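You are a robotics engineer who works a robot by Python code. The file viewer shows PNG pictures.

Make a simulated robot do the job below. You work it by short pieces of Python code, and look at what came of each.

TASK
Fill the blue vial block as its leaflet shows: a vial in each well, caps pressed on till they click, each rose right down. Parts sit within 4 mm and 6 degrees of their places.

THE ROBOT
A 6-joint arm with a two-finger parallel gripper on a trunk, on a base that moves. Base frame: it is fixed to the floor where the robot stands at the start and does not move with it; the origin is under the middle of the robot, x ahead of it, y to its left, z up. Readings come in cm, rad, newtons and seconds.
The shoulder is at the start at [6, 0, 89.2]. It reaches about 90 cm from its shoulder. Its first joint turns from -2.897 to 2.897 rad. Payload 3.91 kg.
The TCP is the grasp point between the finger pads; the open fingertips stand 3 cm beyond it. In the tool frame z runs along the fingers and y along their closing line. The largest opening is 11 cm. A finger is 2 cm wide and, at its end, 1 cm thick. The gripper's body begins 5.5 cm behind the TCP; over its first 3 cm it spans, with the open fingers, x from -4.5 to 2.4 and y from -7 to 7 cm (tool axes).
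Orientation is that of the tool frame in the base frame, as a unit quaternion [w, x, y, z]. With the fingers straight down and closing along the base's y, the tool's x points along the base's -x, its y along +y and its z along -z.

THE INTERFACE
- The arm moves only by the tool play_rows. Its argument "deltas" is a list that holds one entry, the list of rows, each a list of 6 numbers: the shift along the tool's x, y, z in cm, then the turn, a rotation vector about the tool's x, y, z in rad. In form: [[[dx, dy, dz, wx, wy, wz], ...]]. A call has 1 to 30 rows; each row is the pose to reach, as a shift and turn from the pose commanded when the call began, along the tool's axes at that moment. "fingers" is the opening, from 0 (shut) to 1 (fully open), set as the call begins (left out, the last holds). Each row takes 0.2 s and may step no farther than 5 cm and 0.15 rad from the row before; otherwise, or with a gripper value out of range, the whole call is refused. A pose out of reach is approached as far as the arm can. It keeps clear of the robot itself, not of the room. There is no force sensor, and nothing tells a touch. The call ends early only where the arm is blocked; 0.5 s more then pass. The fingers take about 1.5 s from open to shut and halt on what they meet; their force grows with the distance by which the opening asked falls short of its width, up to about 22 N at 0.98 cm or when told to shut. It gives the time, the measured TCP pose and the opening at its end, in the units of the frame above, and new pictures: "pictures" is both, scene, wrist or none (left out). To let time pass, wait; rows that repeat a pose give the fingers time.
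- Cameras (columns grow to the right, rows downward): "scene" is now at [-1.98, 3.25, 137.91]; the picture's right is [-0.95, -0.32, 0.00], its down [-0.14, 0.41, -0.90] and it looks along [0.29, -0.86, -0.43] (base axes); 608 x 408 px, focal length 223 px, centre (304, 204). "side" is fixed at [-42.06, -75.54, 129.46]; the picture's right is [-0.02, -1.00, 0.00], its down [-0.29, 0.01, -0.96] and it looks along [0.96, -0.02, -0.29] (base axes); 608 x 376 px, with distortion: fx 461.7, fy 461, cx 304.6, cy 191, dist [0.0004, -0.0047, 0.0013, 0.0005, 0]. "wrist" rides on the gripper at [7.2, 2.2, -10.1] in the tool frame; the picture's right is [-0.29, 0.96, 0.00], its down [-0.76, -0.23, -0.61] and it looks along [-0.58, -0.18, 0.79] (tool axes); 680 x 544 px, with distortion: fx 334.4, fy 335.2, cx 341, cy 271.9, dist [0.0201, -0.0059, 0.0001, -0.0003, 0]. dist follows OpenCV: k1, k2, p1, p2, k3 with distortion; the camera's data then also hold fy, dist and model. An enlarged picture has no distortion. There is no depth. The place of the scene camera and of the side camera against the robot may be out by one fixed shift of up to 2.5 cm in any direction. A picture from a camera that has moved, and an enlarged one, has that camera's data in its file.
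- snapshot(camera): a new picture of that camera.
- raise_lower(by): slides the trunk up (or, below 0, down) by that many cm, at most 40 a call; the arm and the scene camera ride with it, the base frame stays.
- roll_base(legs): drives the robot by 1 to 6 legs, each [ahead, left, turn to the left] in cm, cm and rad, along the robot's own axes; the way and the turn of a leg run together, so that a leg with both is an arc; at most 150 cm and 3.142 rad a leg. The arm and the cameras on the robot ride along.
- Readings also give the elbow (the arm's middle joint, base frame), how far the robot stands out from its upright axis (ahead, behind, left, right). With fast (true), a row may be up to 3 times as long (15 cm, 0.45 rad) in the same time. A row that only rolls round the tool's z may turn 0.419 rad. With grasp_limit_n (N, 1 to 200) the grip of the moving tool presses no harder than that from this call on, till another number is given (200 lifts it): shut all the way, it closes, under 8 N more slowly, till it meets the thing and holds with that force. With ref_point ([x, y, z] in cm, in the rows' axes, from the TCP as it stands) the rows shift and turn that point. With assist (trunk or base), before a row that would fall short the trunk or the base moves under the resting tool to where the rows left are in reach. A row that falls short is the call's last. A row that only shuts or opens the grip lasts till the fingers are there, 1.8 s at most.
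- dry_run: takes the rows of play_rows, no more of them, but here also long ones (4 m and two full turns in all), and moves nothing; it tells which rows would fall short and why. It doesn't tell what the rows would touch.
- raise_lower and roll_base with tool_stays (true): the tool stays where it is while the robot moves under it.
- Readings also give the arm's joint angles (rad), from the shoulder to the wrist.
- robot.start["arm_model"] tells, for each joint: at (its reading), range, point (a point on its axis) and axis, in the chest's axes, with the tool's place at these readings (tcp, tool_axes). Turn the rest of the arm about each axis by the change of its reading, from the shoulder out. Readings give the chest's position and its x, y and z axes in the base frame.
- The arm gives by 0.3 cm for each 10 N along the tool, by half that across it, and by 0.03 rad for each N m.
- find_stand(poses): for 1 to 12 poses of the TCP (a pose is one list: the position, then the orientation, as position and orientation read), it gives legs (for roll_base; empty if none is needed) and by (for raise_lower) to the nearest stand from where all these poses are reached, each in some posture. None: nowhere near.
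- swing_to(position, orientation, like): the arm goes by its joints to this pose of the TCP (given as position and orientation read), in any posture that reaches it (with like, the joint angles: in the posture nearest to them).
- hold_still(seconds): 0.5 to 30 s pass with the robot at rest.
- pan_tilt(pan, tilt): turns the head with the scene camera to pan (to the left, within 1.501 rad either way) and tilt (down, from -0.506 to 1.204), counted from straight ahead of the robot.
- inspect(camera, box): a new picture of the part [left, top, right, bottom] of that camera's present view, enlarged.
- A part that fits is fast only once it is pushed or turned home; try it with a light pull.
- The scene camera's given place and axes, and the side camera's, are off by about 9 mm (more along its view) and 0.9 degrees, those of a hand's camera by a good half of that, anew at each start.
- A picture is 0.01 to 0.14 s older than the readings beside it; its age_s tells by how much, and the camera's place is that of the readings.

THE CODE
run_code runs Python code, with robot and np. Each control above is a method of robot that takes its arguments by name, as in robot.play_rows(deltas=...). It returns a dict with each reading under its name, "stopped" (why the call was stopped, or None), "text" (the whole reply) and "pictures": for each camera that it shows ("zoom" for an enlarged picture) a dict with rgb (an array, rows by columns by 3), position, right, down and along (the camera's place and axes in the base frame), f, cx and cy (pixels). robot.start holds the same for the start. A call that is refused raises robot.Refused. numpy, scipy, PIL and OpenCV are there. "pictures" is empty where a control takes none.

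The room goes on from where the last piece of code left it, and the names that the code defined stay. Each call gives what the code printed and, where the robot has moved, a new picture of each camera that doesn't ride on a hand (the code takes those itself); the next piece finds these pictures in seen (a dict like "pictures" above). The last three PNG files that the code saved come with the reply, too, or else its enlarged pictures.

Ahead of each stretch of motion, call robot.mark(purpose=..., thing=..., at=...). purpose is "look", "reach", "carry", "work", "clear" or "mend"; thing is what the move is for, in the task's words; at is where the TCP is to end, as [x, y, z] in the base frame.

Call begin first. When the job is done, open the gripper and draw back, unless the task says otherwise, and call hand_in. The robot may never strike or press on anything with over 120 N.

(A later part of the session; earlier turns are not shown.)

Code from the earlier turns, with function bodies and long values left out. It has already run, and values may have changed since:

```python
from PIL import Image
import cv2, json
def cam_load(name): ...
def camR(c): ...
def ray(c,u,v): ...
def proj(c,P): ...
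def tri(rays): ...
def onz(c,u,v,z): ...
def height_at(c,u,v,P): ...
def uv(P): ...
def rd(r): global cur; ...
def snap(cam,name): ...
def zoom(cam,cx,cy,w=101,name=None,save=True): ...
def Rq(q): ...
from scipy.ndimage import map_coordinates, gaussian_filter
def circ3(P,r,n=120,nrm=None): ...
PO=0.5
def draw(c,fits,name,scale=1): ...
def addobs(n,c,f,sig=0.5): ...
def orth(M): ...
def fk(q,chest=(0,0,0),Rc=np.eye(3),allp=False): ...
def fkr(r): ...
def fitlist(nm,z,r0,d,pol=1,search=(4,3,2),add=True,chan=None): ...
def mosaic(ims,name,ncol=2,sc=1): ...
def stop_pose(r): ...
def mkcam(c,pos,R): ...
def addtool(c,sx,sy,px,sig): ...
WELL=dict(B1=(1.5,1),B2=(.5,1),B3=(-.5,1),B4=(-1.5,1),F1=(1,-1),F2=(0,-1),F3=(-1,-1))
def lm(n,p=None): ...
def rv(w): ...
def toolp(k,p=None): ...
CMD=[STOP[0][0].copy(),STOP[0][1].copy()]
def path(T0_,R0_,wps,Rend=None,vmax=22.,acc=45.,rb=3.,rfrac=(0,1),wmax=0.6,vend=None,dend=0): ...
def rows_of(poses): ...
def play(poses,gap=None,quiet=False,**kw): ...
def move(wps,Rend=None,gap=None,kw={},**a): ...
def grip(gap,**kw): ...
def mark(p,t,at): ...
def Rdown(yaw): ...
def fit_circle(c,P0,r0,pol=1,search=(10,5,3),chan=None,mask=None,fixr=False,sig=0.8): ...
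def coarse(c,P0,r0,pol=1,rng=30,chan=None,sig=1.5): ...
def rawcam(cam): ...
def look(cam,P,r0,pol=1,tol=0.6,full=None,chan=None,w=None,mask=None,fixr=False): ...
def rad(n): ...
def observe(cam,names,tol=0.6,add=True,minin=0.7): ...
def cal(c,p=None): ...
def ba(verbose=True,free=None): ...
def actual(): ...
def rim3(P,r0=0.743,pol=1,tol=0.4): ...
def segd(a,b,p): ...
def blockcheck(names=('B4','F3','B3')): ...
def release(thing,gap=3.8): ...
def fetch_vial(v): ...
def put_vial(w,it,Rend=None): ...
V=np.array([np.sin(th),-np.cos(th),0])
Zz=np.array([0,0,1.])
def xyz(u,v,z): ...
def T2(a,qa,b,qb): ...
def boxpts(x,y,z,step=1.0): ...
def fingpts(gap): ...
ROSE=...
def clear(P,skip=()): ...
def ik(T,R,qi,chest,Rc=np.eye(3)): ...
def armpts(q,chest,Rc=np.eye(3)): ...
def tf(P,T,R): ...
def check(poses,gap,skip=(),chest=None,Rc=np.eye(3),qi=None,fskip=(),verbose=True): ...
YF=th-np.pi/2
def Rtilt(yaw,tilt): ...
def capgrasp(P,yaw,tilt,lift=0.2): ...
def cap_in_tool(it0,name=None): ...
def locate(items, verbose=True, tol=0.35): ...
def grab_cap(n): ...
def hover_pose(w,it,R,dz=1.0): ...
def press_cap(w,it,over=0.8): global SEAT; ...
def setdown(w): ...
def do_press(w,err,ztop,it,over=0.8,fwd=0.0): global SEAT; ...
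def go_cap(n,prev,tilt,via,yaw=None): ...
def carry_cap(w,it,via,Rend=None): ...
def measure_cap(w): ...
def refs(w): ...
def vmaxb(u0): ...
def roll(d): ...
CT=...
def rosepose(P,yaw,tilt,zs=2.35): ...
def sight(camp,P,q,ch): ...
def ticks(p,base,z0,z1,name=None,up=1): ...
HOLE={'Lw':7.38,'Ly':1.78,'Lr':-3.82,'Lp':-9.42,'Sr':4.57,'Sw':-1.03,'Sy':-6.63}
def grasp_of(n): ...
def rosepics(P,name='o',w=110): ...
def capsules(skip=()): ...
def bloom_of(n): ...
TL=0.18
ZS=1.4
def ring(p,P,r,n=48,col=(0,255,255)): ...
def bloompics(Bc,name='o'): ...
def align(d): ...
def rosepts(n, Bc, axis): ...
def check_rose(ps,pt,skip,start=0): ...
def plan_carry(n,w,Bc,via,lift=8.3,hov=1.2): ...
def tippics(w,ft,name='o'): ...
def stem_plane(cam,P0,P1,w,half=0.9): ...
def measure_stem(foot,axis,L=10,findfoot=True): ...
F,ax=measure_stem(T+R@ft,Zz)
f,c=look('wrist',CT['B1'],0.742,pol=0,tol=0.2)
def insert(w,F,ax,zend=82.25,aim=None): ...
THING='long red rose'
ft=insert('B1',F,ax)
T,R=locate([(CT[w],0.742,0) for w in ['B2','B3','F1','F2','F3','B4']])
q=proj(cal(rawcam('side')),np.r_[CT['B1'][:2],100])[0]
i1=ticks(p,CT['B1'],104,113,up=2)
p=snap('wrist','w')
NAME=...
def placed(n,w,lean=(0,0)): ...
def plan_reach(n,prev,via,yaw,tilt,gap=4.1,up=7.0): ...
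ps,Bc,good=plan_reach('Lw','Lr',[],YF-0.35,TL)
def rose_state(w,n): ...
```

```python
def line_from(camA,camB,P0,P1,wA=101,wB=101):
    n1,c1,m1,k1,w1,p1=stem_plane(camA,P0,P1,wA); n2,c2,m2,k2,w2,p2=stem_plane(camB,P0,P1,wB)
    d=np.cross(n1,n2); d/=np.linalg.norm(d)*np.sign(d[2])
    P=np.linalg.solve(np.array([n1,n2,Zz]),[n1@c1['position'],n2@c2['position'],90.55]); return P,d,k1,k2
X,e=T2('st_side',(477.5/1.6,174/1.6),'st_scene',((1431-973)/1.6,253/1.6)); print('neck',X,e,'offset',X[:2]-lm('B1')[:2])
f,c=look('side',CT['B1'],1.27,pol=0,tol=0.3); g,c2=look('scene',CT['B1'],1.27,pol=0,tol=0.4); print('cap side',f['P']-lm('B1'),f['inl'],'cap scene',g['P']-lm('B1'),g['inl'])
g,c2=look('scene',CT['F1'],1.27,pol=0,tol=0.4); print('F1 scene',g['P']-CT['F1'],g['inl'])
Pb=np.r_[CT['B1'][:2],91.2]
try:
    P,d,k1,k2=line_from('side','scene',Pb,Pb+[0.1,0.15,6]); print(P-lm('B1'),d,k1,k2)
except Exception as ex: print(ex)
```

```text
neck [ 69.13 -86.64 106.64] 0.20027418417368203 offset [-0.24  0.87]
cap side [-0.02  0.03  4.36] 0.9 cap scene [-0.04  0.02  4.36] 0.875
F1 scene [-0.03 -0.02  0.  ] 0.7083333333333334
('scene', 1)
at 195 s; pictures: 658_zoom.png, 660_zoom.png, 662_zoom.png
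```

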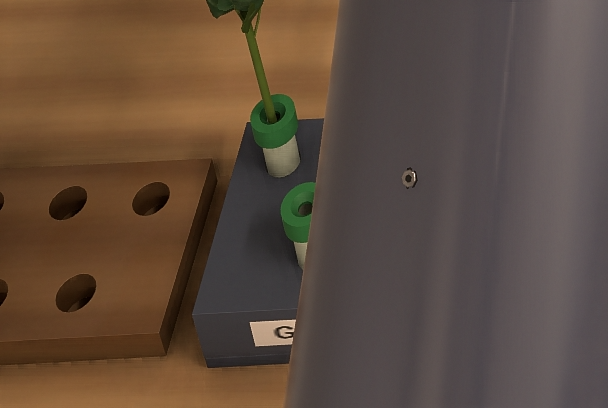

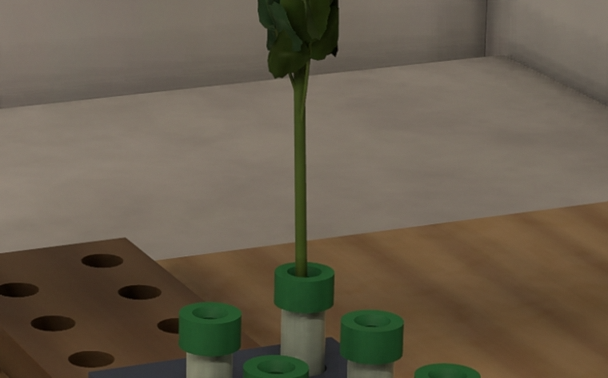

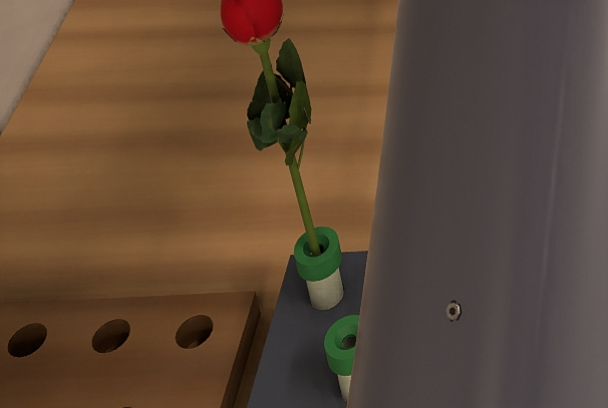

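```python
def stem_plane(cam,P0,P1,w,half=0.9,show=None):
    q=proj(cal(rawcam(cam)),[P0,P1]).mean(0); p=zoom(cam,q[0],q[1],w=w); c=cal(p); im=gaussian_filter(p['rgb'].astype(float),(0.6,0.6,0))
    a,b=proj(c,[P0,P1]); t=(b-a)/np.linalg.norm(b-a); nn=np.array([t[1],-t[0]]); pts=[];wd=[]
    for s in np.linspace(0,1,60):
        P=P0+(P1-P0)*s; q=proj(c,P)[0]; sc=c['f']/((P-c['position'])@c['along']); ss=np.arange(-(half+.4)*sc,(half+.4)*sc,0.25)
        S=q+ss[:,None]*nn; v=np.stack([map_coordinates(im[...,k],[S[:,1]-PO,S[:,0]-PO],order=1,mode='nearest') for k in range(3)],1)
        m=(v[:,1]>0.97*v[:,0])&(v[:,2]<0.72*v[:,1])&(v[:,2]<0.8*v[:,0])
        if not 0.3<m.sum()*.25/sc<0.8: continue
        mu=np.median(ss[m]); g=np.linalg.norm(np.gradient(v,axis=0),axis=1); ed=[]
        for sg in(-1,1):
            k=np.where((sg*(ss-mu)>0.16*sc)&(sg*(ss-mu)<0.42*sc))[0]
            if len(k)<3: break
            j=k[g[k].argmax()]; kk=np.arange(max(j-4,0),min(j+5,len(ss))); ed.append((g[kk]**2*ss[kk]).sum()/(g[kk]**2).sum())
        if len(ed)==2: pts.append(q+np.mean(ed)*nn); wd.append((ed[1]-ed[0])/sc)
    pts=np.array(pts); wd=np.array(wd); assert len(pts)>8,(cam,len(pts)); ok=abs(wd-np.median(wd))<0.04; pts=pts[ok]
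    vx,vy,x0,y0=cv2.fitLine(pts.astype(np.float32),cv2.DIST_HUBER,0.5,0.01,0.01).ravel()
    d1=ray(c,x0-100*vx,y0-100*vy)[1]; d2=ray(c,x0+100*vx,y0+100*vy)[1]; n=np.cross(d1,d2); n/=np.linalg.norm(n)
    m=((im[...,1]>1.04*im[...,0])&(im[...,2]<0.78*im[...,0])).astype(float)
    return n,c,m,len(pts),np.median(wd),p
P,d,k1,k2=line_from('side','scene',Pb,Pb+[0.1,0.25,6]); print(P-lm('B1'),d*1e3,k1,k2)
for z in (82.6,90.55,97.6,106.7): print(z,(P+d/d[2]*(z-90.55)-lm('B1'))[:2])
P2,d2,k1,k2=line_from('side','scene',np.r_[CT['B1'][:2],105.]+[0,.7,0],np.r_[CT['B1'][:2],106.5]+[0,.75,0]); print((P2+d2/d2[2]*(105.7-90.55)-lm('B1'))[:2],k1,k2)
```

```text
[-0.06  0.18  4.36] [  6.06  31.87 999.47] 60 50
82.6 [-0.11 -0.07]
90.55 [-0.06  0.18]
97.6 [-0.02  0.41]
106.7 [0.03 0.7 ]
[-1.14  0.76] 60 5
at 195 s; pictures: 666_zoom.png, 668_zoom.png, 670_zoom.png
```

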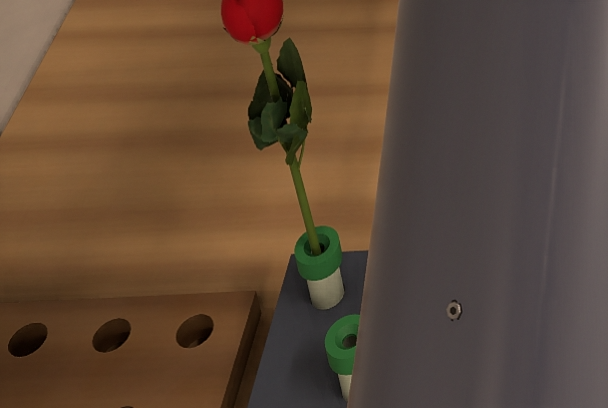

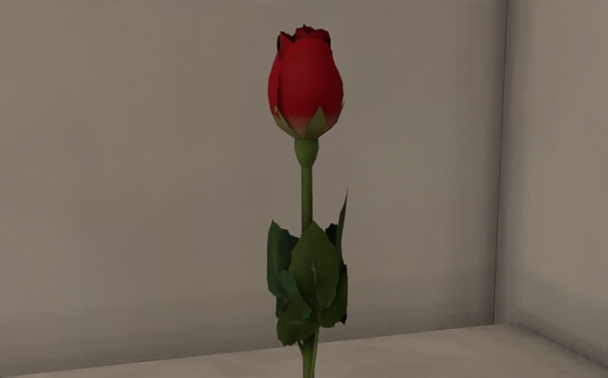

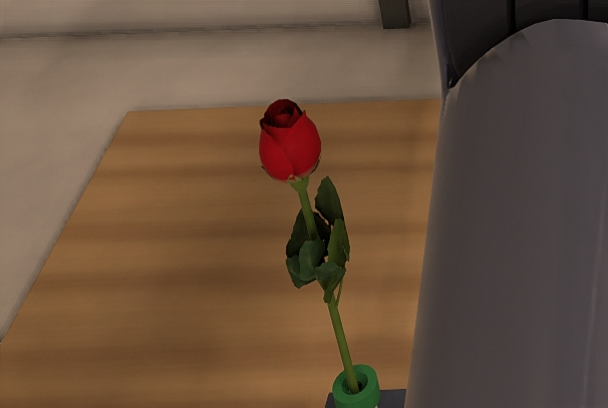

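```python
ROSE['Lr']=ROSE['Lr'][:2]+tuple(uv(lm('B1')+[0.03,0.72,0])[:2])+(106.68,)
def caprefs(w,excl=()):
    return [(CT[n],0.742,0) for n in WELL if n!=w and n not in FILLED and n not in excl]+[(CT[w],1.27,0)]
FILLED=['B1']
grip(0,grasp_limit_n=5); assert 2.9<cur['finger_gap']<3.4
ps,ft,good=plan_carry('Lw','B2',Bc,[]); print(len(ps),ft); assert good
THING=NAME['Lw']; mark('carry',THING,ps[-1][0]-[0,0,9.3]); play(ps)
T,R=locate(caprefs('B2'))
F,ax=measure_stem(T+R@ft,Zz); print('err',F[:2]-CT['B2'][:2])
tippics('B2',R.T@(F-T))
```

```text
k 96 t 195.7 rows 1 cmd [  47.96 -107.53  109.87] read-cmd [ 0.05  0.02 -0.06] fk-cmd [-0.15  0.05 -0.04] rot [1.3 8.2 2.5] gap 3.16 
ok {'fing': (0.7, 'Lybloom', 0), 'body': (4.7, 'Lybloom', 0), 'cam': (13.2, 'Lybloom', 0), 'arm': (13.8, 'leaflet', 1)} q [ 0.96  0.45  0.    1.22 -0.1   1.32  0.62] maxstep 0.07
rose clearance (0.73, 'B2', 14)
15 [ 4.89 -0.   28.25]
k 97 t 199.3 rows 15 cmd [ 63.43 -89.46 120.42] read-cmd [ 0.07 -0.21 -0.  ] fk-cmd [-0.02 -0.03  0.08] rot [-0.4  5.   2.4] gap 3.16 
locate n 5 corr [ 0.14  0.1  -0.03] [ 1.5 -0.2 -1.5] res 1.9
stem: foot [ 63.71 -89.78  91.82] lean mrad [-4.1  0.8] pts 60 57 width 0.51 0.53
err [ 0.28 -0.07]
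foot expected [ 63.71 -89.78  91.82] cap [ 63.43 -89.71  90.55]
at 199 s; pictures: scene, side, o.png
```

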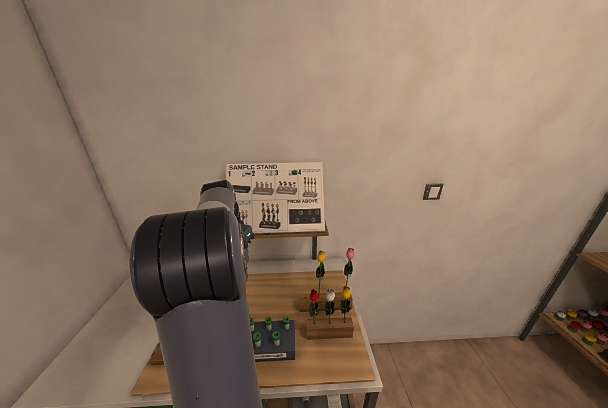

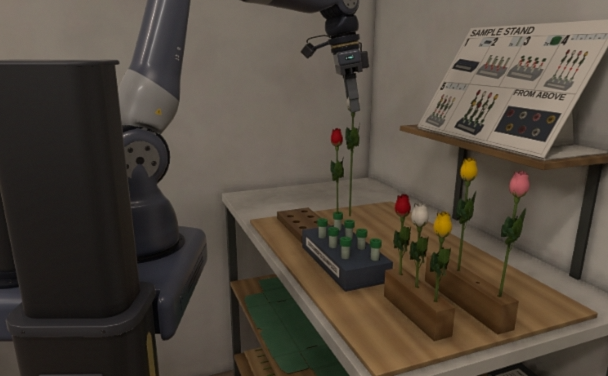

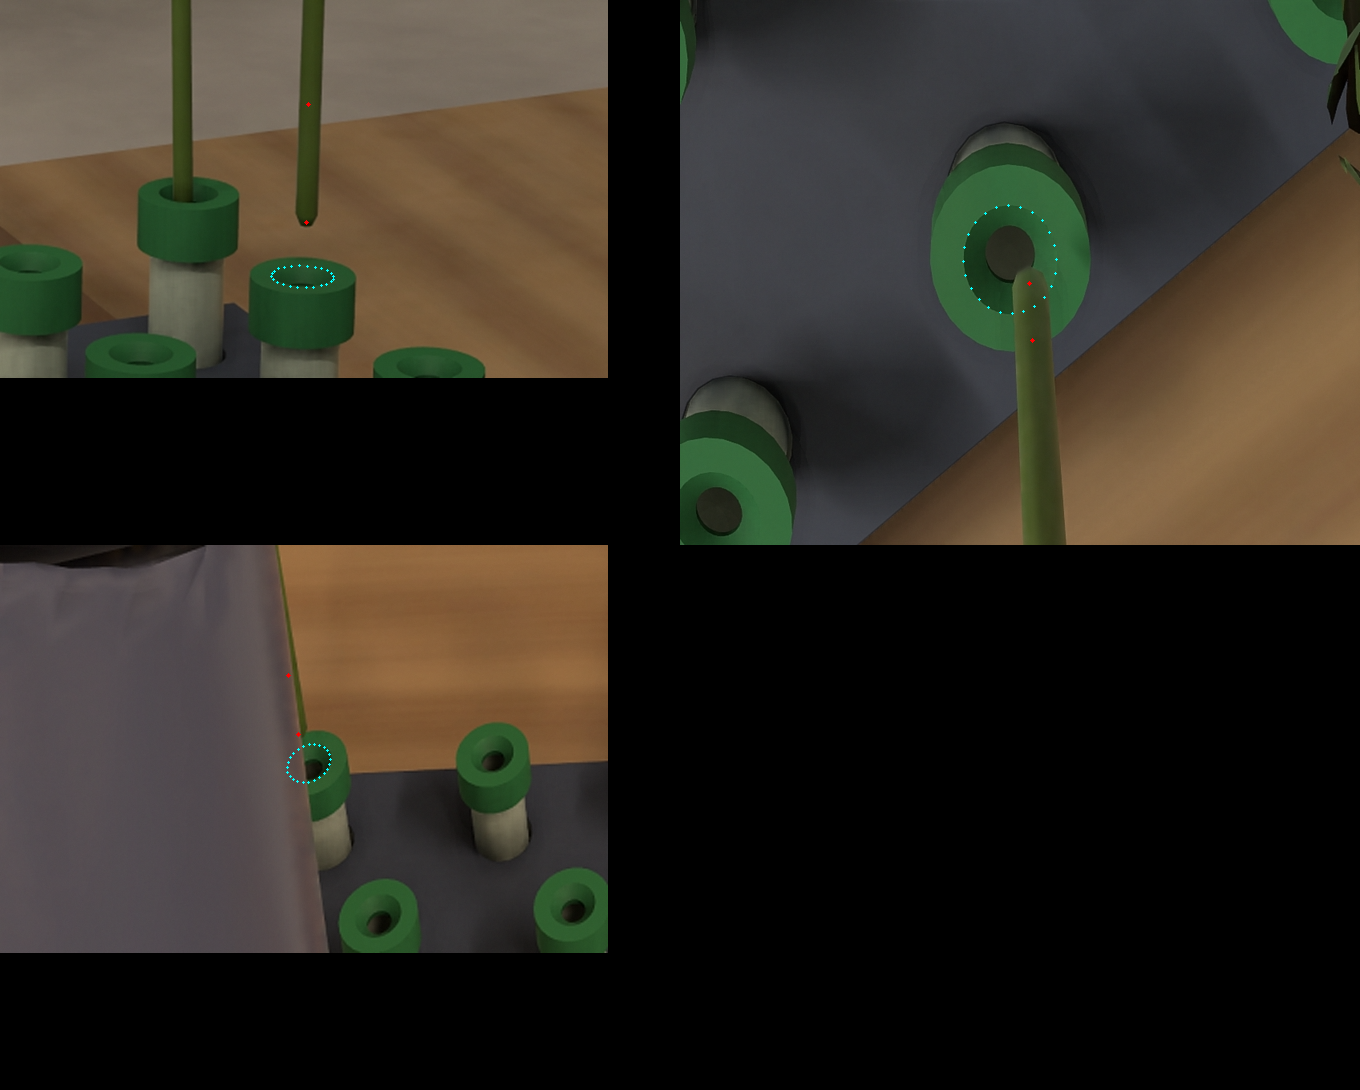

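```python
def insert(w,F,ax,e,zend=82.4,aim=0.05,lean=0.010):
    T,R=actual(); Ra=align(Zz+lean*e).T@align(ax); Rn=Ra@CMD[1]
    Fn=T+Ra@(F-T); a=CT[w]+aim*e
    H=CMD[0]+np.r_[a[:2]-Fn[:2],0]; E=H+[0,0,zend-Fn[2]]
    ps=[(H+[0,0,-0.25],Rn)]+path(H+[0,0,-0.25],Rn,[E],vmax=7,acc=20,vend=3,dend=1.0)
    mark('carry',THING,E); play(ps); return R.T@(F-T)
def seated(w,ft,L=5.5):
    T,R=locate(caprefs(w)); f=T+R@ft; print('foot if no slip',f,'deflection',T-CMD[0])
    P,d=measure_stem(np.r_[CT[w][:2],91.0],Zz,L=L,findfoot=False)
    print('foot off axis',(P+d*(82.6-91)-lm(w))[:2],'at cap',(P-lm(w))[:2],'cap off',(CT[w]-lm(w))[:2])
    return f[2]
ft=insert('B2',F,ax,V); zf=seated('B2',ft)
p=snap('wrist','w')
```

```text
k 98 t 201.7 rows 11 cmd [ 63.39 -89.72 111.  ] read-cmd [ 0.06 -0.06  0.19] fk-cmd [-0.05  0.01  0.33] rot [-3.5  0.3  1.3] gap 3.16 
locate n 5 corr [ 0.12  0.04 -0.1 ] [ 0.8  1.4 -0.9] res 2.6
foot if no slip [ 63.49 -89.82  82.55] deflection [0.13 0.02 0.16]
stem: foot [ 63.48 -89.83  91.  ] lean mrad [ 0.6 -8.6] pts 60 59 width 0.49 0.5
foot off axis [0.09 0.01] at cap [ 0.09 -0.06] cap off [0.04 0.06]
at 202 s; pictures: scene, side, w.png
```

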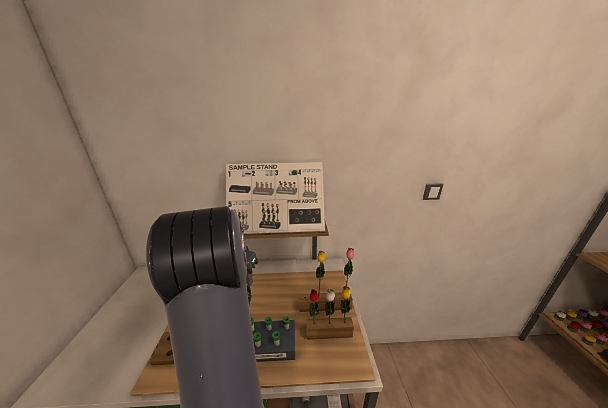

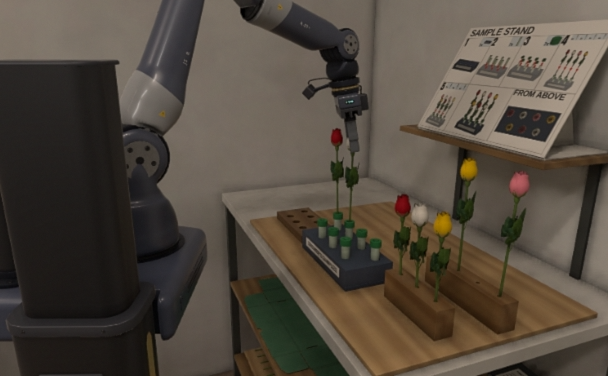

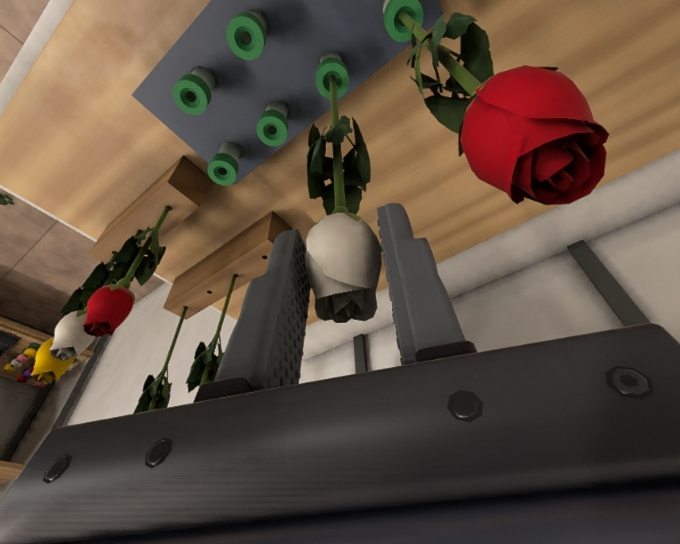

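```python
def lean_of(w,n):
    Pb=np.r_[CT[w][:2],91.2]; L=6 if n[0]=='L' else 1.8
    nn,c,m,k,wd,p=stem_plane('side',Pb,Pb+[0,0,L],101,half=0.7)
    # offset across the side camera's view, at the cap and at the rose's middle
    o=[]
    for z in (82.6,90.55,97.6 if n[0]=='L' else 94.1):
        P=np.r_[lm(w)[:2],z]; o.append(-(nn@(P-c['position']))/nn[1])
    print(n,'in',w,'y offsets foot/cap/middle',np.round(o,2),k)
    return o
def next_rose(prev,pw,n,w,via_r,via_c,yaw,tilt,gap=4.1,up=7.0):
    global Bc,ft,F,ax,THING
    placed(prev,pw,(0,0.25 if pw[0]=='B' else -0.2)); FILLED.append(pw)
    ps,Bc,good=plan_reach(n,prev,via_r,yaw,tilt,gap,up); assert good
    assert 'every row' in robot.dry_run(deltas=[rows_of(ps)])['text']
    release(NAME[prev],gap=gap); mark('reach',NAME[n],ps[-1][0]); play(ps)
    lean_of(pw,prev); bloompics(Bc,'o1')
def carry_rose(n,w,via_c):
    global Bc,ft,F,ax,THING
    ps,ft,good=plan_carry(n,w,Bc,via_c); assert good
    assert 'every row' in robot.dry_run(deltas=[rows_of(ps)])['text']
    grip(0,grasp_limit_n=5); assert 2.9<cur['finger_gap']<3.4
    THING=NAME[n]; mark('carry',THING,ps[-1][0]-[0,0,9.3]); play(ps)
    T,R=locate(caprefs(w))
    F,ax=measure_stem(T+R@ft,Zz,L=10 if n[0]=='L' else 8); print('err',F[:2]-CT[w][:2])
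    tippics(w,R.T@(F-T))
next_rose('Lw','B2','Lp','B3',[],None,YF-0.35,TL+0.02,up=6.6)
```

```text
ok {'fing': (1.6, 'Lrbloom', 0), 'body': (3.9, 'Lpbloom', 17), 'cam': (8.6, 'Lrbloom', 0), 'arm': (13.3, 'Lpbloom', 17)} q [ 1.64  1.04  0.    0.57  0.03  1.36 -0.08] maxstep 0.16
own blooms 0.29 18
k 100 t 206.9 rows 18 cmd [  32.7  -114.41  109.88] read-cmd [-0.03  0.12 -0.01] fk-cmd [-0.01  0.09  0.03] rot [ 1.2  4.2 -0. ] gap 4.05 
Lw in B2 y offsets foot/cap/middle [ 0.02 -0.1  -0.2 ] 60
at 207 s; pictures: scene, side, o1.png
```

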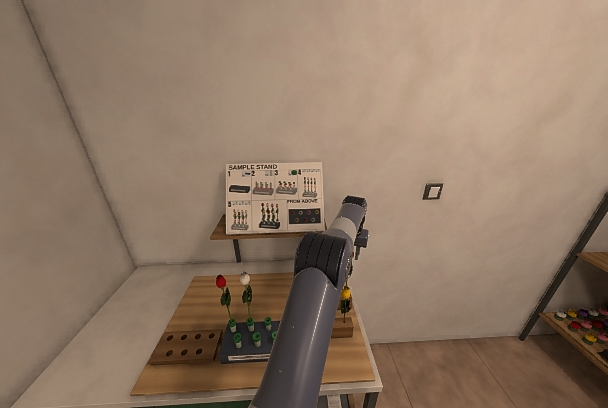

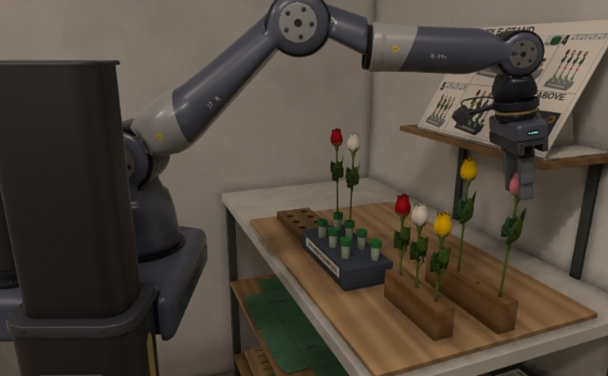

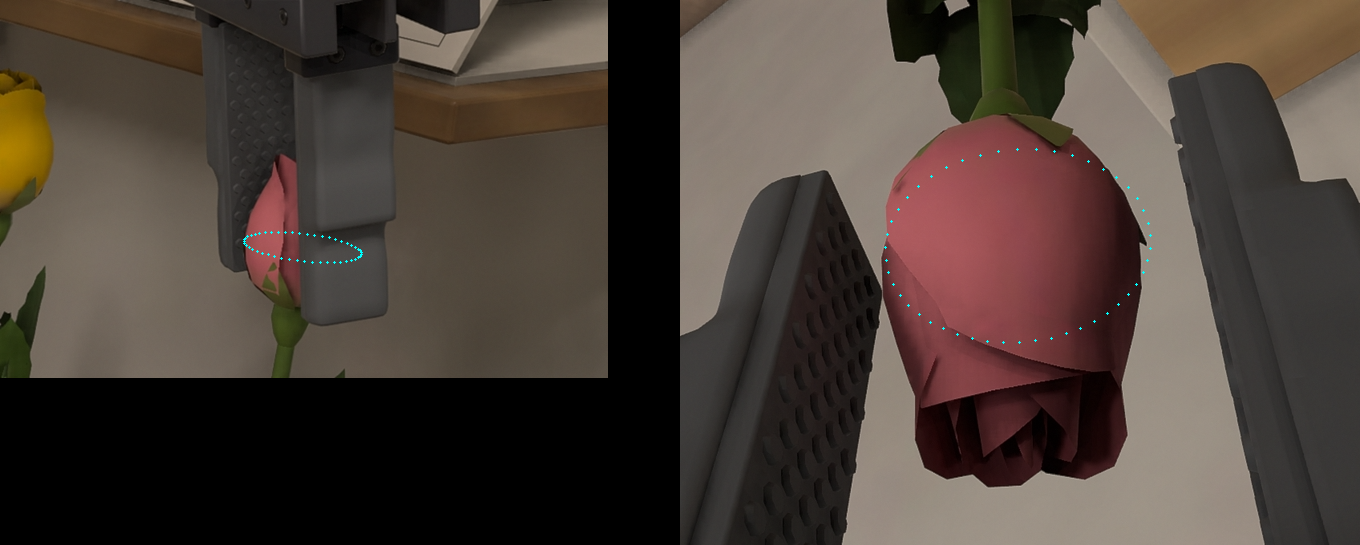

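```python
_pc=plan_carry
def carry_rose(n,w,via_c,lift=8.3):
    global Bc,ft,F,ax,THING
    ps,ft,good=plan_carry(n,w,Bc,via_c,lift=lift); assert good
    t=robot.dry_run(deltas=[rows_of(ps)])['text']; assert 'every row' in t,t
    grip(0,grasp_limit_n=5); assert 2.9<cur['finger_gap']<3.4
    THING=NAME[n]; mark('carry',THING,ps[-1][0]-[0,0,9.3]); play(ps)
    T,R=locate(caprefs(w))
    F,ax=measure_stem(T+R@ft,Zz,L=10 if n[0]=='L' else 8); print('err',F[:2]-CT[w][:2])
    tippics(w,R.T@(F-T))
carry_rose('Lp','B3',[xyz(-4,112,0),xyz(9,111.5,0)],lift=7.4)
```

```text
ok {'fing': (5.4, 'Lwbloom', 17), 'body': (5.6, 'Lybloom', 0), 'cam': (9.7, 'Lybloom', 0), 'arm': (13.5, 'leaflet', 2)} q [ 1.1   0.41  0.    1.28 -0.09  1.27  0.48] maxstep 0.17
rose clearance (0.73, 'B3', 17)
k 101 t 208.4 rows 1 cmd [  32.7  -114.41  109.88] read-cmd [-0.04  0.07  0.02] fk-cmd [-0.12  0.1  -0.05] rot [ 5.6  2.  -0.8] gap 3.16 
k 102 t 213.2 rows 18 cmd [ 57.45 -91.67 120.41] read-cmd [ 0.05 -0.12 -0.08] fk-cmd [-0.01  0.04 -0.05] rot [-0.3  8.5 -2.6] gap 3.16 
locate n 2 corr [ 0.07  0.07 -0.04] [ 0.5 -0.6 -0.3] res 0.1
stem: foot [ 57.32 -92.14  91.64] lean mrad [7.9 1.8] pts 60 58 width 0.51 0.52
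err [-0.13 -0.19]
foot expected [ 57.32 -92.14  91.64] cap [ 57.45 -91.95  90.55]
at 213 s; pictures: scene, side, o.png
```

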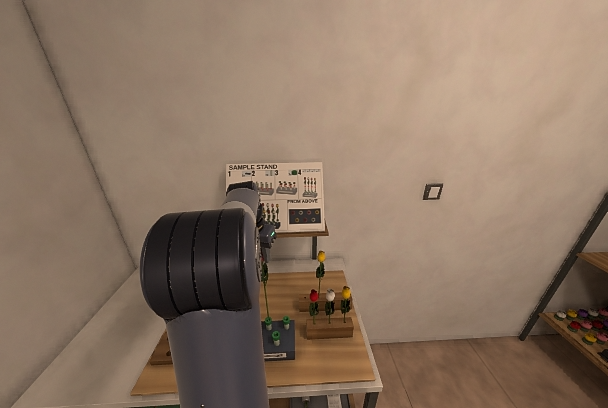

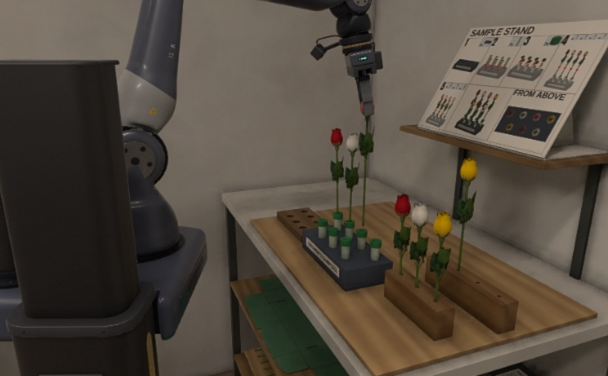

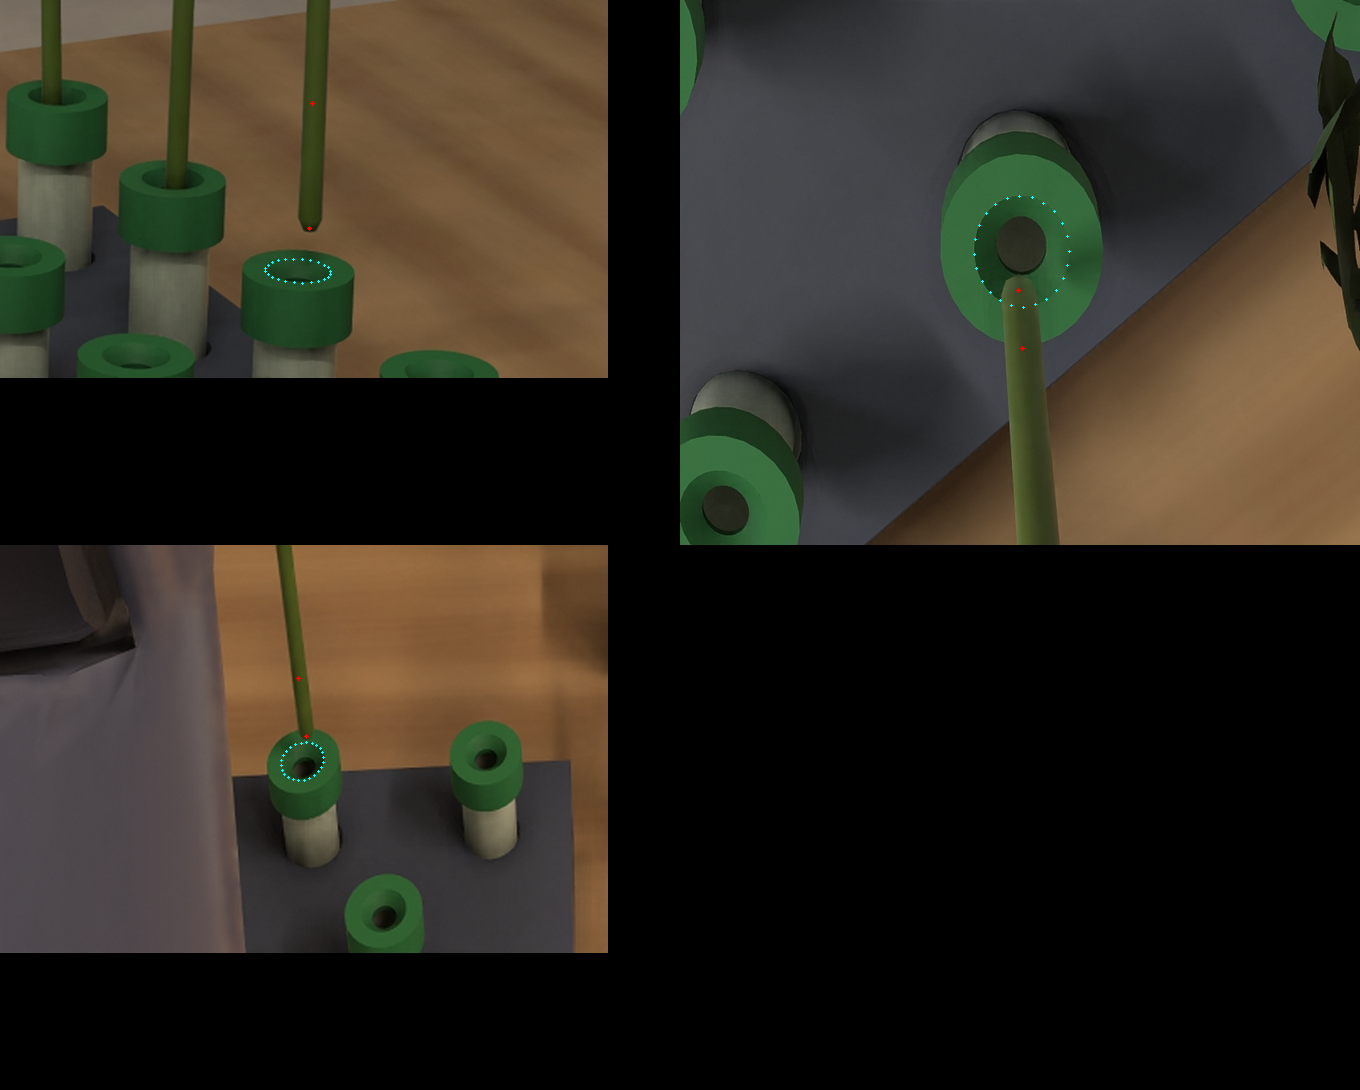

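```python
ft=insert('B3',F,ax,V,aim=0.07); zf=seated('B3',ft)
```

```text
k 103 t 215.4 rows 10 cmd [ 57.48 -91.86 111.17] read-cmd [-0.01 -0.16  0.07] fk-cmd [ 0.   -0.15  0.24] rot [-3.3  6.1 -2.6] gap 3.17 
locate n 3 corr [ 0.05  0.12 -0.18] [0.8 0.8 5.8] res 1.4
foot if no slip [ 57.46 -92.15  82.49] deflection [ 0.05 -0.03 -0.02]
stem: foot [ 57.46 -92.13  91.  ] lean mrad [  3.3 -11.2] pts 60 57 width 0.49 0.5
foot off axis [ 0.02 -0.01] at cap [ 0.05 -0.1 ] cap off [0.04 0.07]
at 217 s; pictures: scene, side, 734_zoom.png, 736_zoom.png, 738_zoom.png
```

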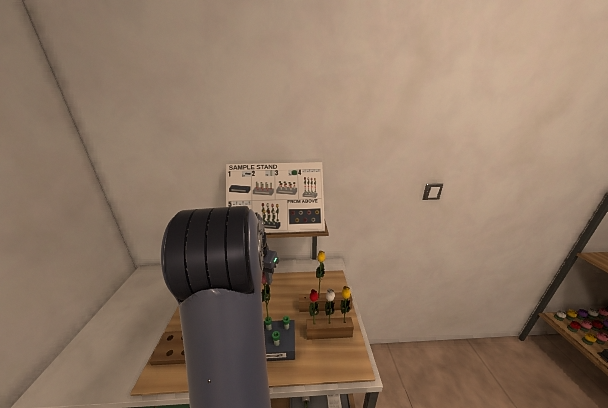

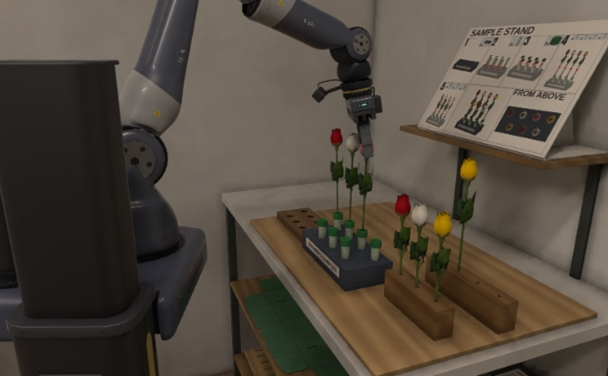

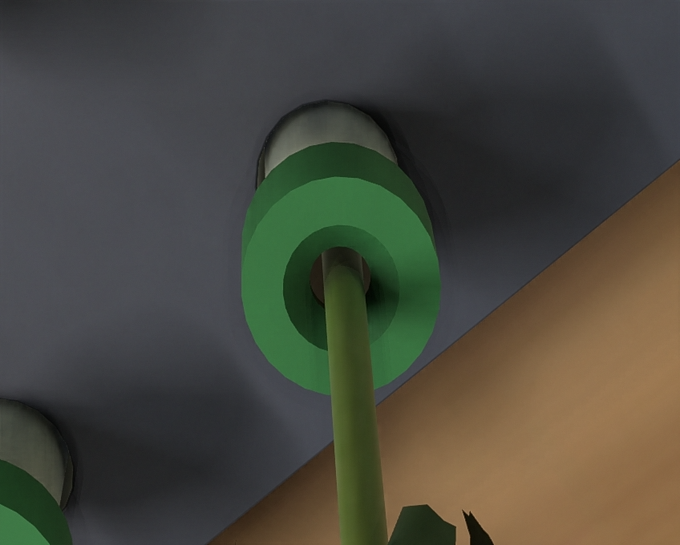

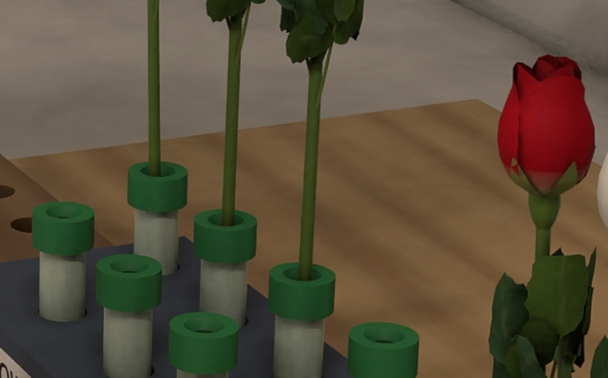

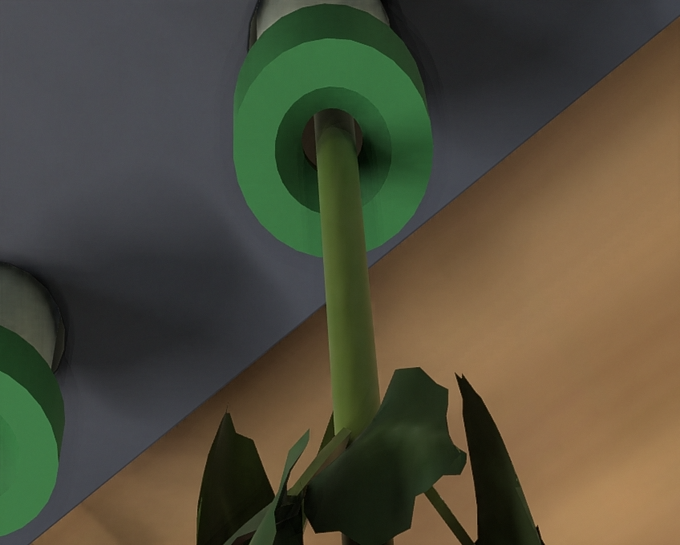

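```python
next_rose('Lp','B3','Ly','B4',[],None,YF-0.35,TL)
carry_rose('Ly','B4',[xyz(10,112.5,0)])
```

```text
ok {'fing': (1.1, 'Lwbloom', 0), 'body': (3.9, 'Lybloom', 14), 'cam': (9.3, 'Lwbloom', 0), 'arm': (13.3, 'Lybloom', 14)} q [1.48 0.86 0.   0.9  0.01 1.19 0.08] maxstep 0.12
own blooms 0.39 15
k 105 t 226.3 rows 15 cmd [  42.82 -109.47  109.87] read-cmd [ 0.06 -0.1  -0.06] fk-cmd [-0.09  0.02  0.07] rot [ 0.   7.4 -3.1] gap 4.07 
Lp in B3 y offsets foot/cap/middle [-0.02  0.21  0.41] 60
ok {'fing': (5.4, 'Lpbloom', 12), 'body': (10.2, 'shelf', 0), 'cam': (12.6, 'Lpbloom', 0), 'arm': (13.8, 'leaflet', 1)} q [ 1.24  0.41  0.    1.28 -0.06  1.28  0.33] maxstep 0.1
rose clearance (0.73, 'B4', 12)
k 106 t 227.5 rows 1 cmd [  42.82 -109.47  109.87] read-cmd [-0.01  0.05  0.11] fk-cmd [ 0.   -0.01  0.22] rot [-1.3  9.1 -2. ] gap 3.16 
k 107 t 230.6 rows 13 cmd [ 51.43 -93.94 120.42] read-cmd [ 0.03 -0.   -0.02] fk-cmd [0.05 0.05 0.11] rot [ 0.1  1.1 -2. ] gap 3.16 
locate n 1 corr [ 0.11  0.07 -0.02] [ 0.5 -0.7  0. ] res 0.1
stem: foot [ 51.69 -94.28  91.71] lean mrad [-4.1 10.9] pts 60 57 width 0.51 0.52
err [ 0.26 -0.09]
foot expected [ 51.69 -94.28  91.71] cap [ 51.43 -94.19  90.55]
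at 231 s; pictures: scene, side, o1.png, o.png
```

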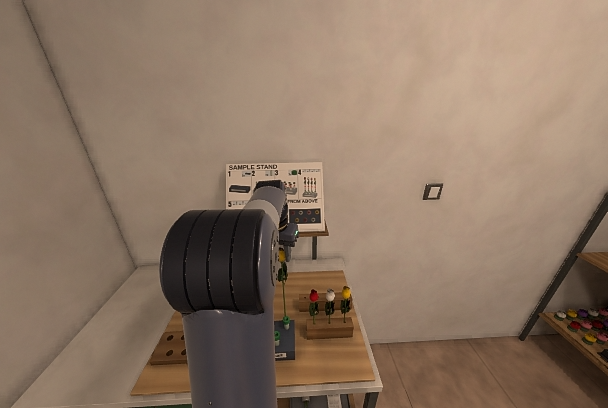

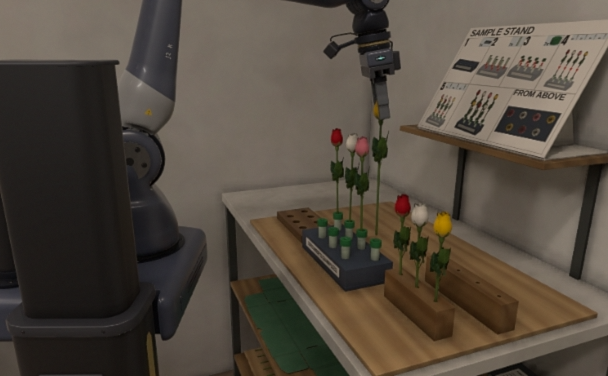

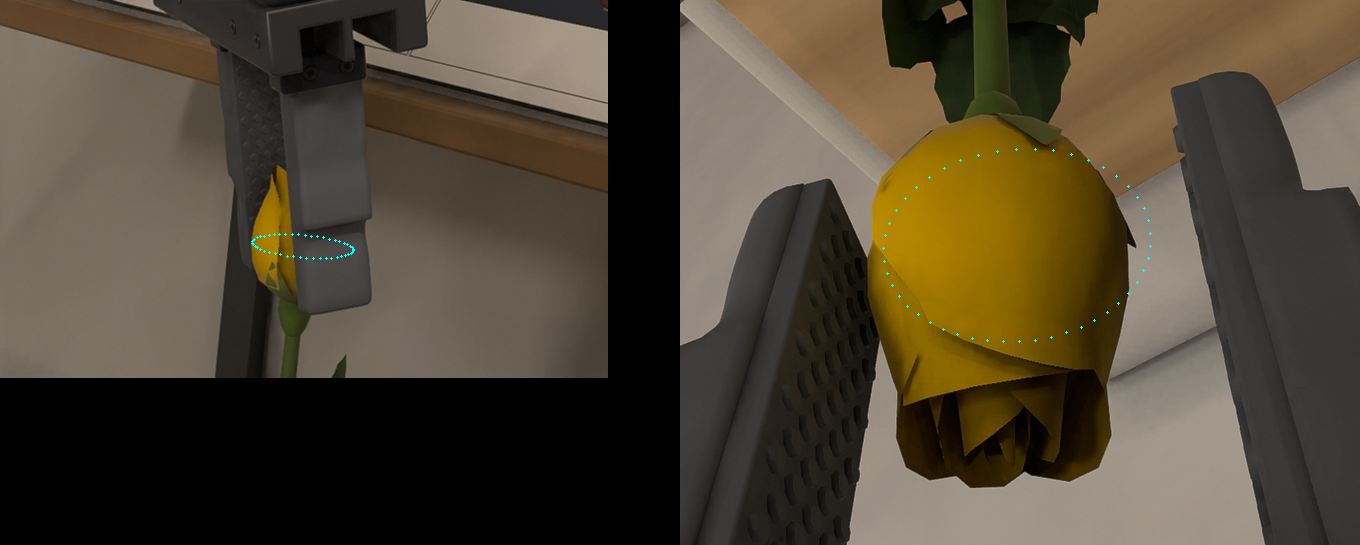

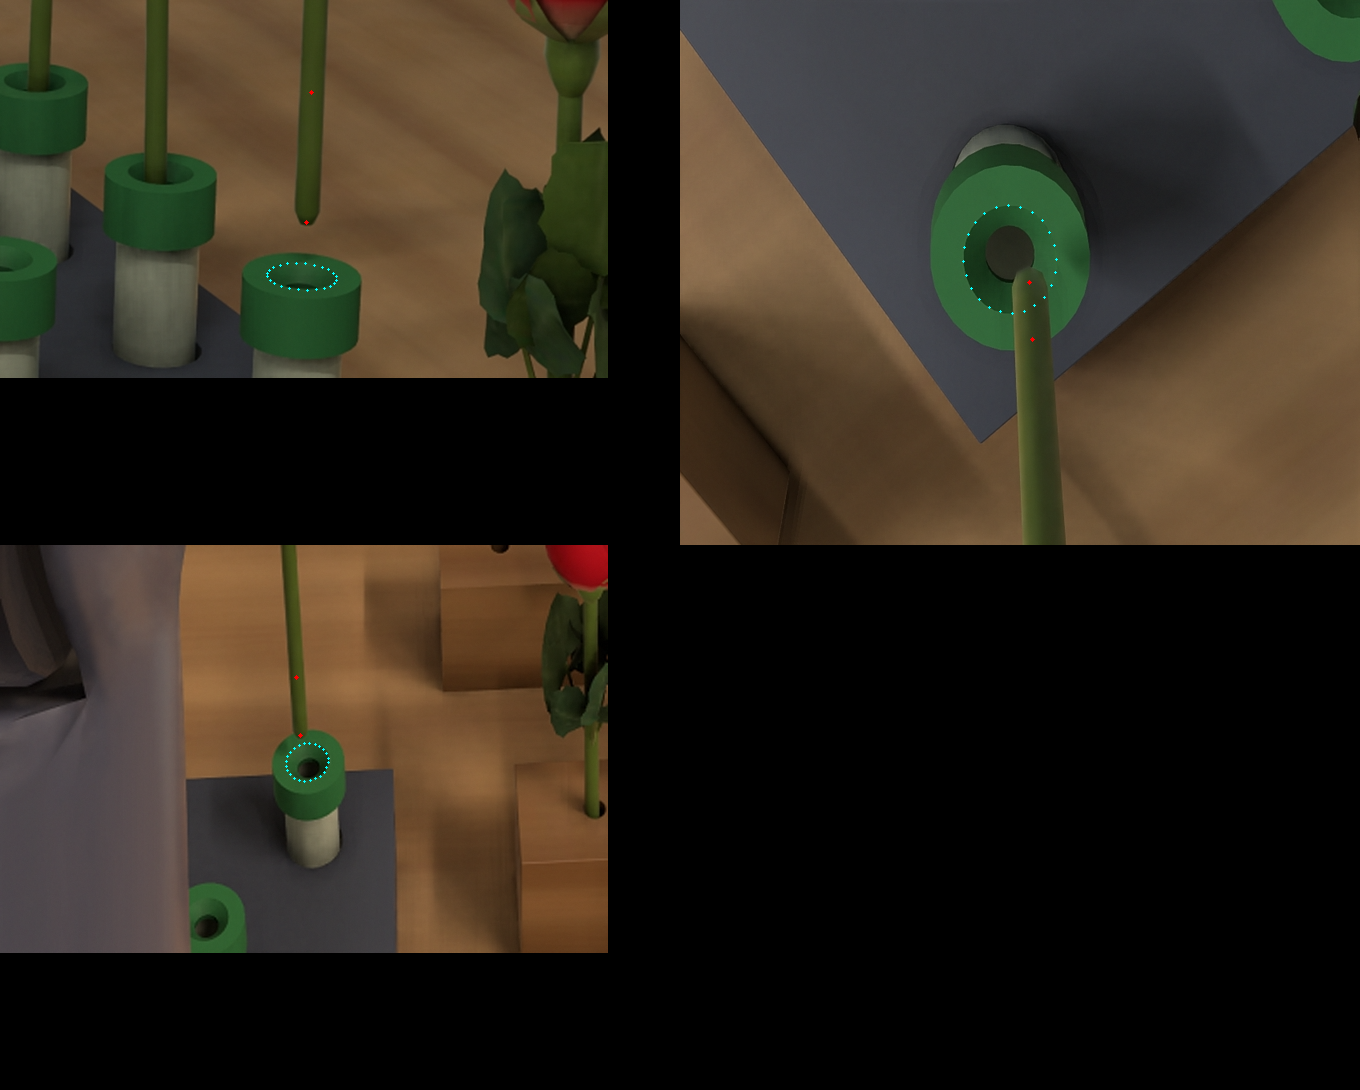

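```python
ROSE['Lp']=ROSE['Lp'][:2]+tuple(uv(lm('B3')+[0.0,0.68,0])[:2])+(106.68,)
ft=insert('B4',F,ax,V,aim=0.02,lean=0.010); zf=seated('B4',ft)
```

```text
k 108 t 232.9 rows 10 cmd [ 51.39 -94.45 111.11] read-cmd [0.12 0.05 0.3 ] fk-cmd [ 0.   -0.03  0.2 ] rot [-0.7  4.7 -2.9] gap 3.16 
locate n 1 corr [ 0.09  0.04 -0.02] [ 0.2 -0.4 -0. ] res 0.0
foot if no slip [ 51.33 -94.29  82.61] deflection [0.15 0.05 0.23]
stem: foot [ 51.4  -94.29  91.  ] lean mrad [  6.4 -13.7] pts 60 54 width 0.5 0.5
foot off axis [-0.09  0.11] at cap [-0.03 -0.01] cap off [-0.    0.09]
at 233 s; pictures: scene, side, 767_zoom.png, 769_zoom.png, 771_zoom.png
```

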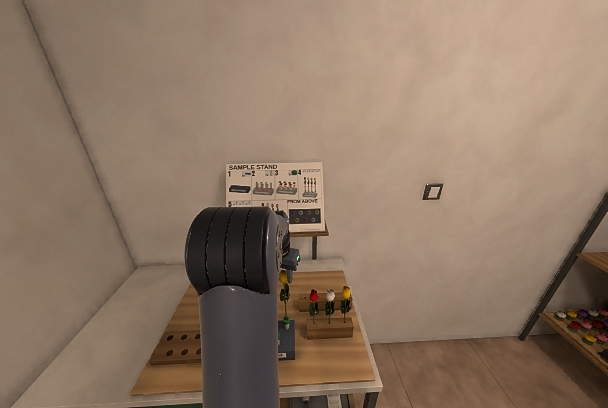

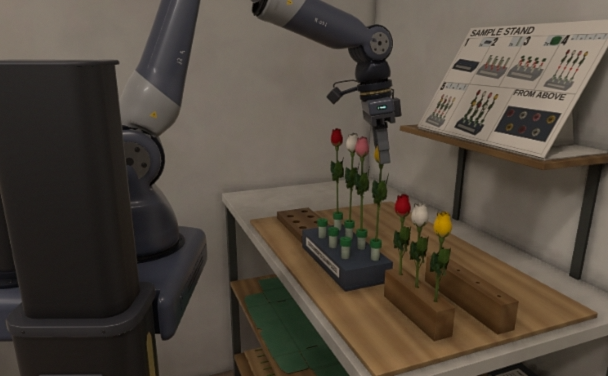

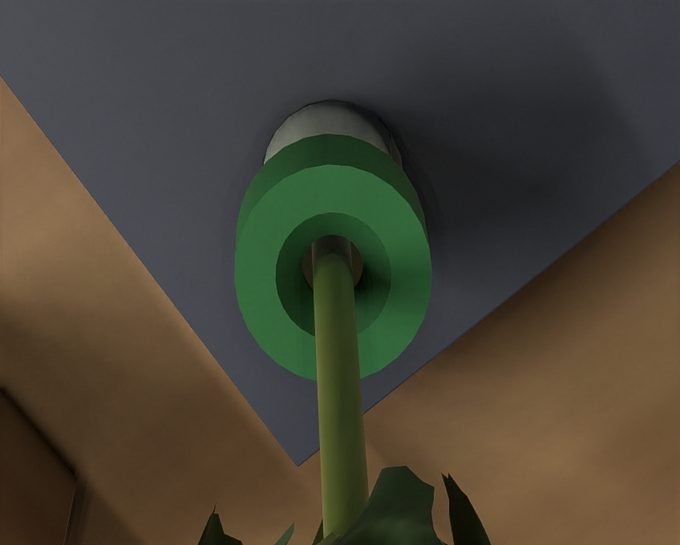

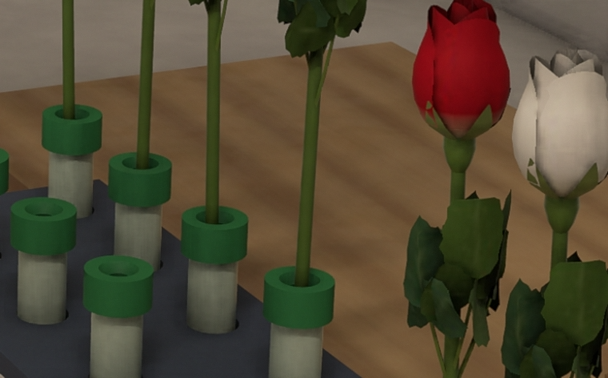

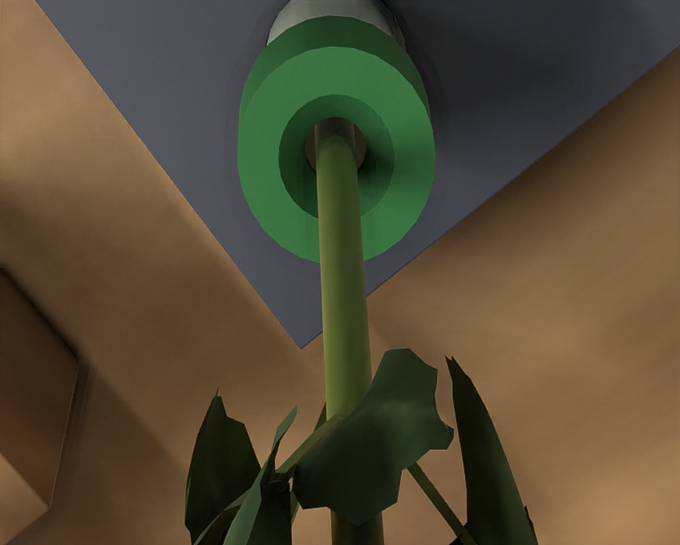

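```python
TS=0.29
_R=dict(ROSE); placed('Ly','B4',(0,-0.7))
for w in ['F1','F2','F3']:
    T,R=rosepose(np.r_[lm(w)[:2],102.7],YF,TS,ZS); check([(T+[0,0,h],R) for h in (0,2,5,9)],4.1)
ROSE.update(_R)
next_rose('Ly','B4','Sy','F1',[xyz(0,106,117)],None,YF,TS)
```

```text
ok {'fing': (1.6, 'Lrleaf', 0), 'body': (1.1, 'Lrbloom', 0), 'cam': (11.0, 'Lrbloom', 0), 'arm': (9.9, 'Lrbloom', 0)} q [ 0.87  0.33  0.    1.64 -0.12  0.9   0.41] maxstep 0.12
ok {'fing': (1.6, 'Lpleaf', 0), 'body': (1.2, 'Lpbloom', 0), 'cam': (11.5, 'Lpbloom', 0), 'arm': (9.9, 'Lpbloom', 0)} q [ 1.03  0.29  0.    1.69 -0.07  0.88  0.22] maxstep 0.12
ok {'fing': (1.5, 'Lyleaf', 1), 'body': (1.0, 'Lybloom', 0), 'cam': (11.1, 'Lpbloom', 0), 'arm': (9.8, 'Lybloom', 0)} q [ 1.2   0.27  0.    1.71 -0.    0.87  0.01] maxstep 0.12
ok {'fing': (0.4, 'Swbloom', 13), 'body': (3.6, 'Swbloom', 13), 'cam': (8.6, 'Lpbloom', 0), 'arm': (13.4, 'Sybloom', 13)} q [ 1.7   0.72  0.    1.39  0.14  0.79 -0.59] maxstep 0.21
own blooms 0.29 14
k 110 t 236.8 rows 14 cmd [  31.86 -101.63  102.83] read-cmd [0.07 0.22 0.1 ] fk-cmd [0.03 0.13 0.04] rot [ 4.1  5.5 -4.4] gap 4.08 
Ly in B4 y offsets foot/cap/middle [ 0.08  0.04 -0.01] 60
at 237 s; pictures: scene, side, o1.png
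```

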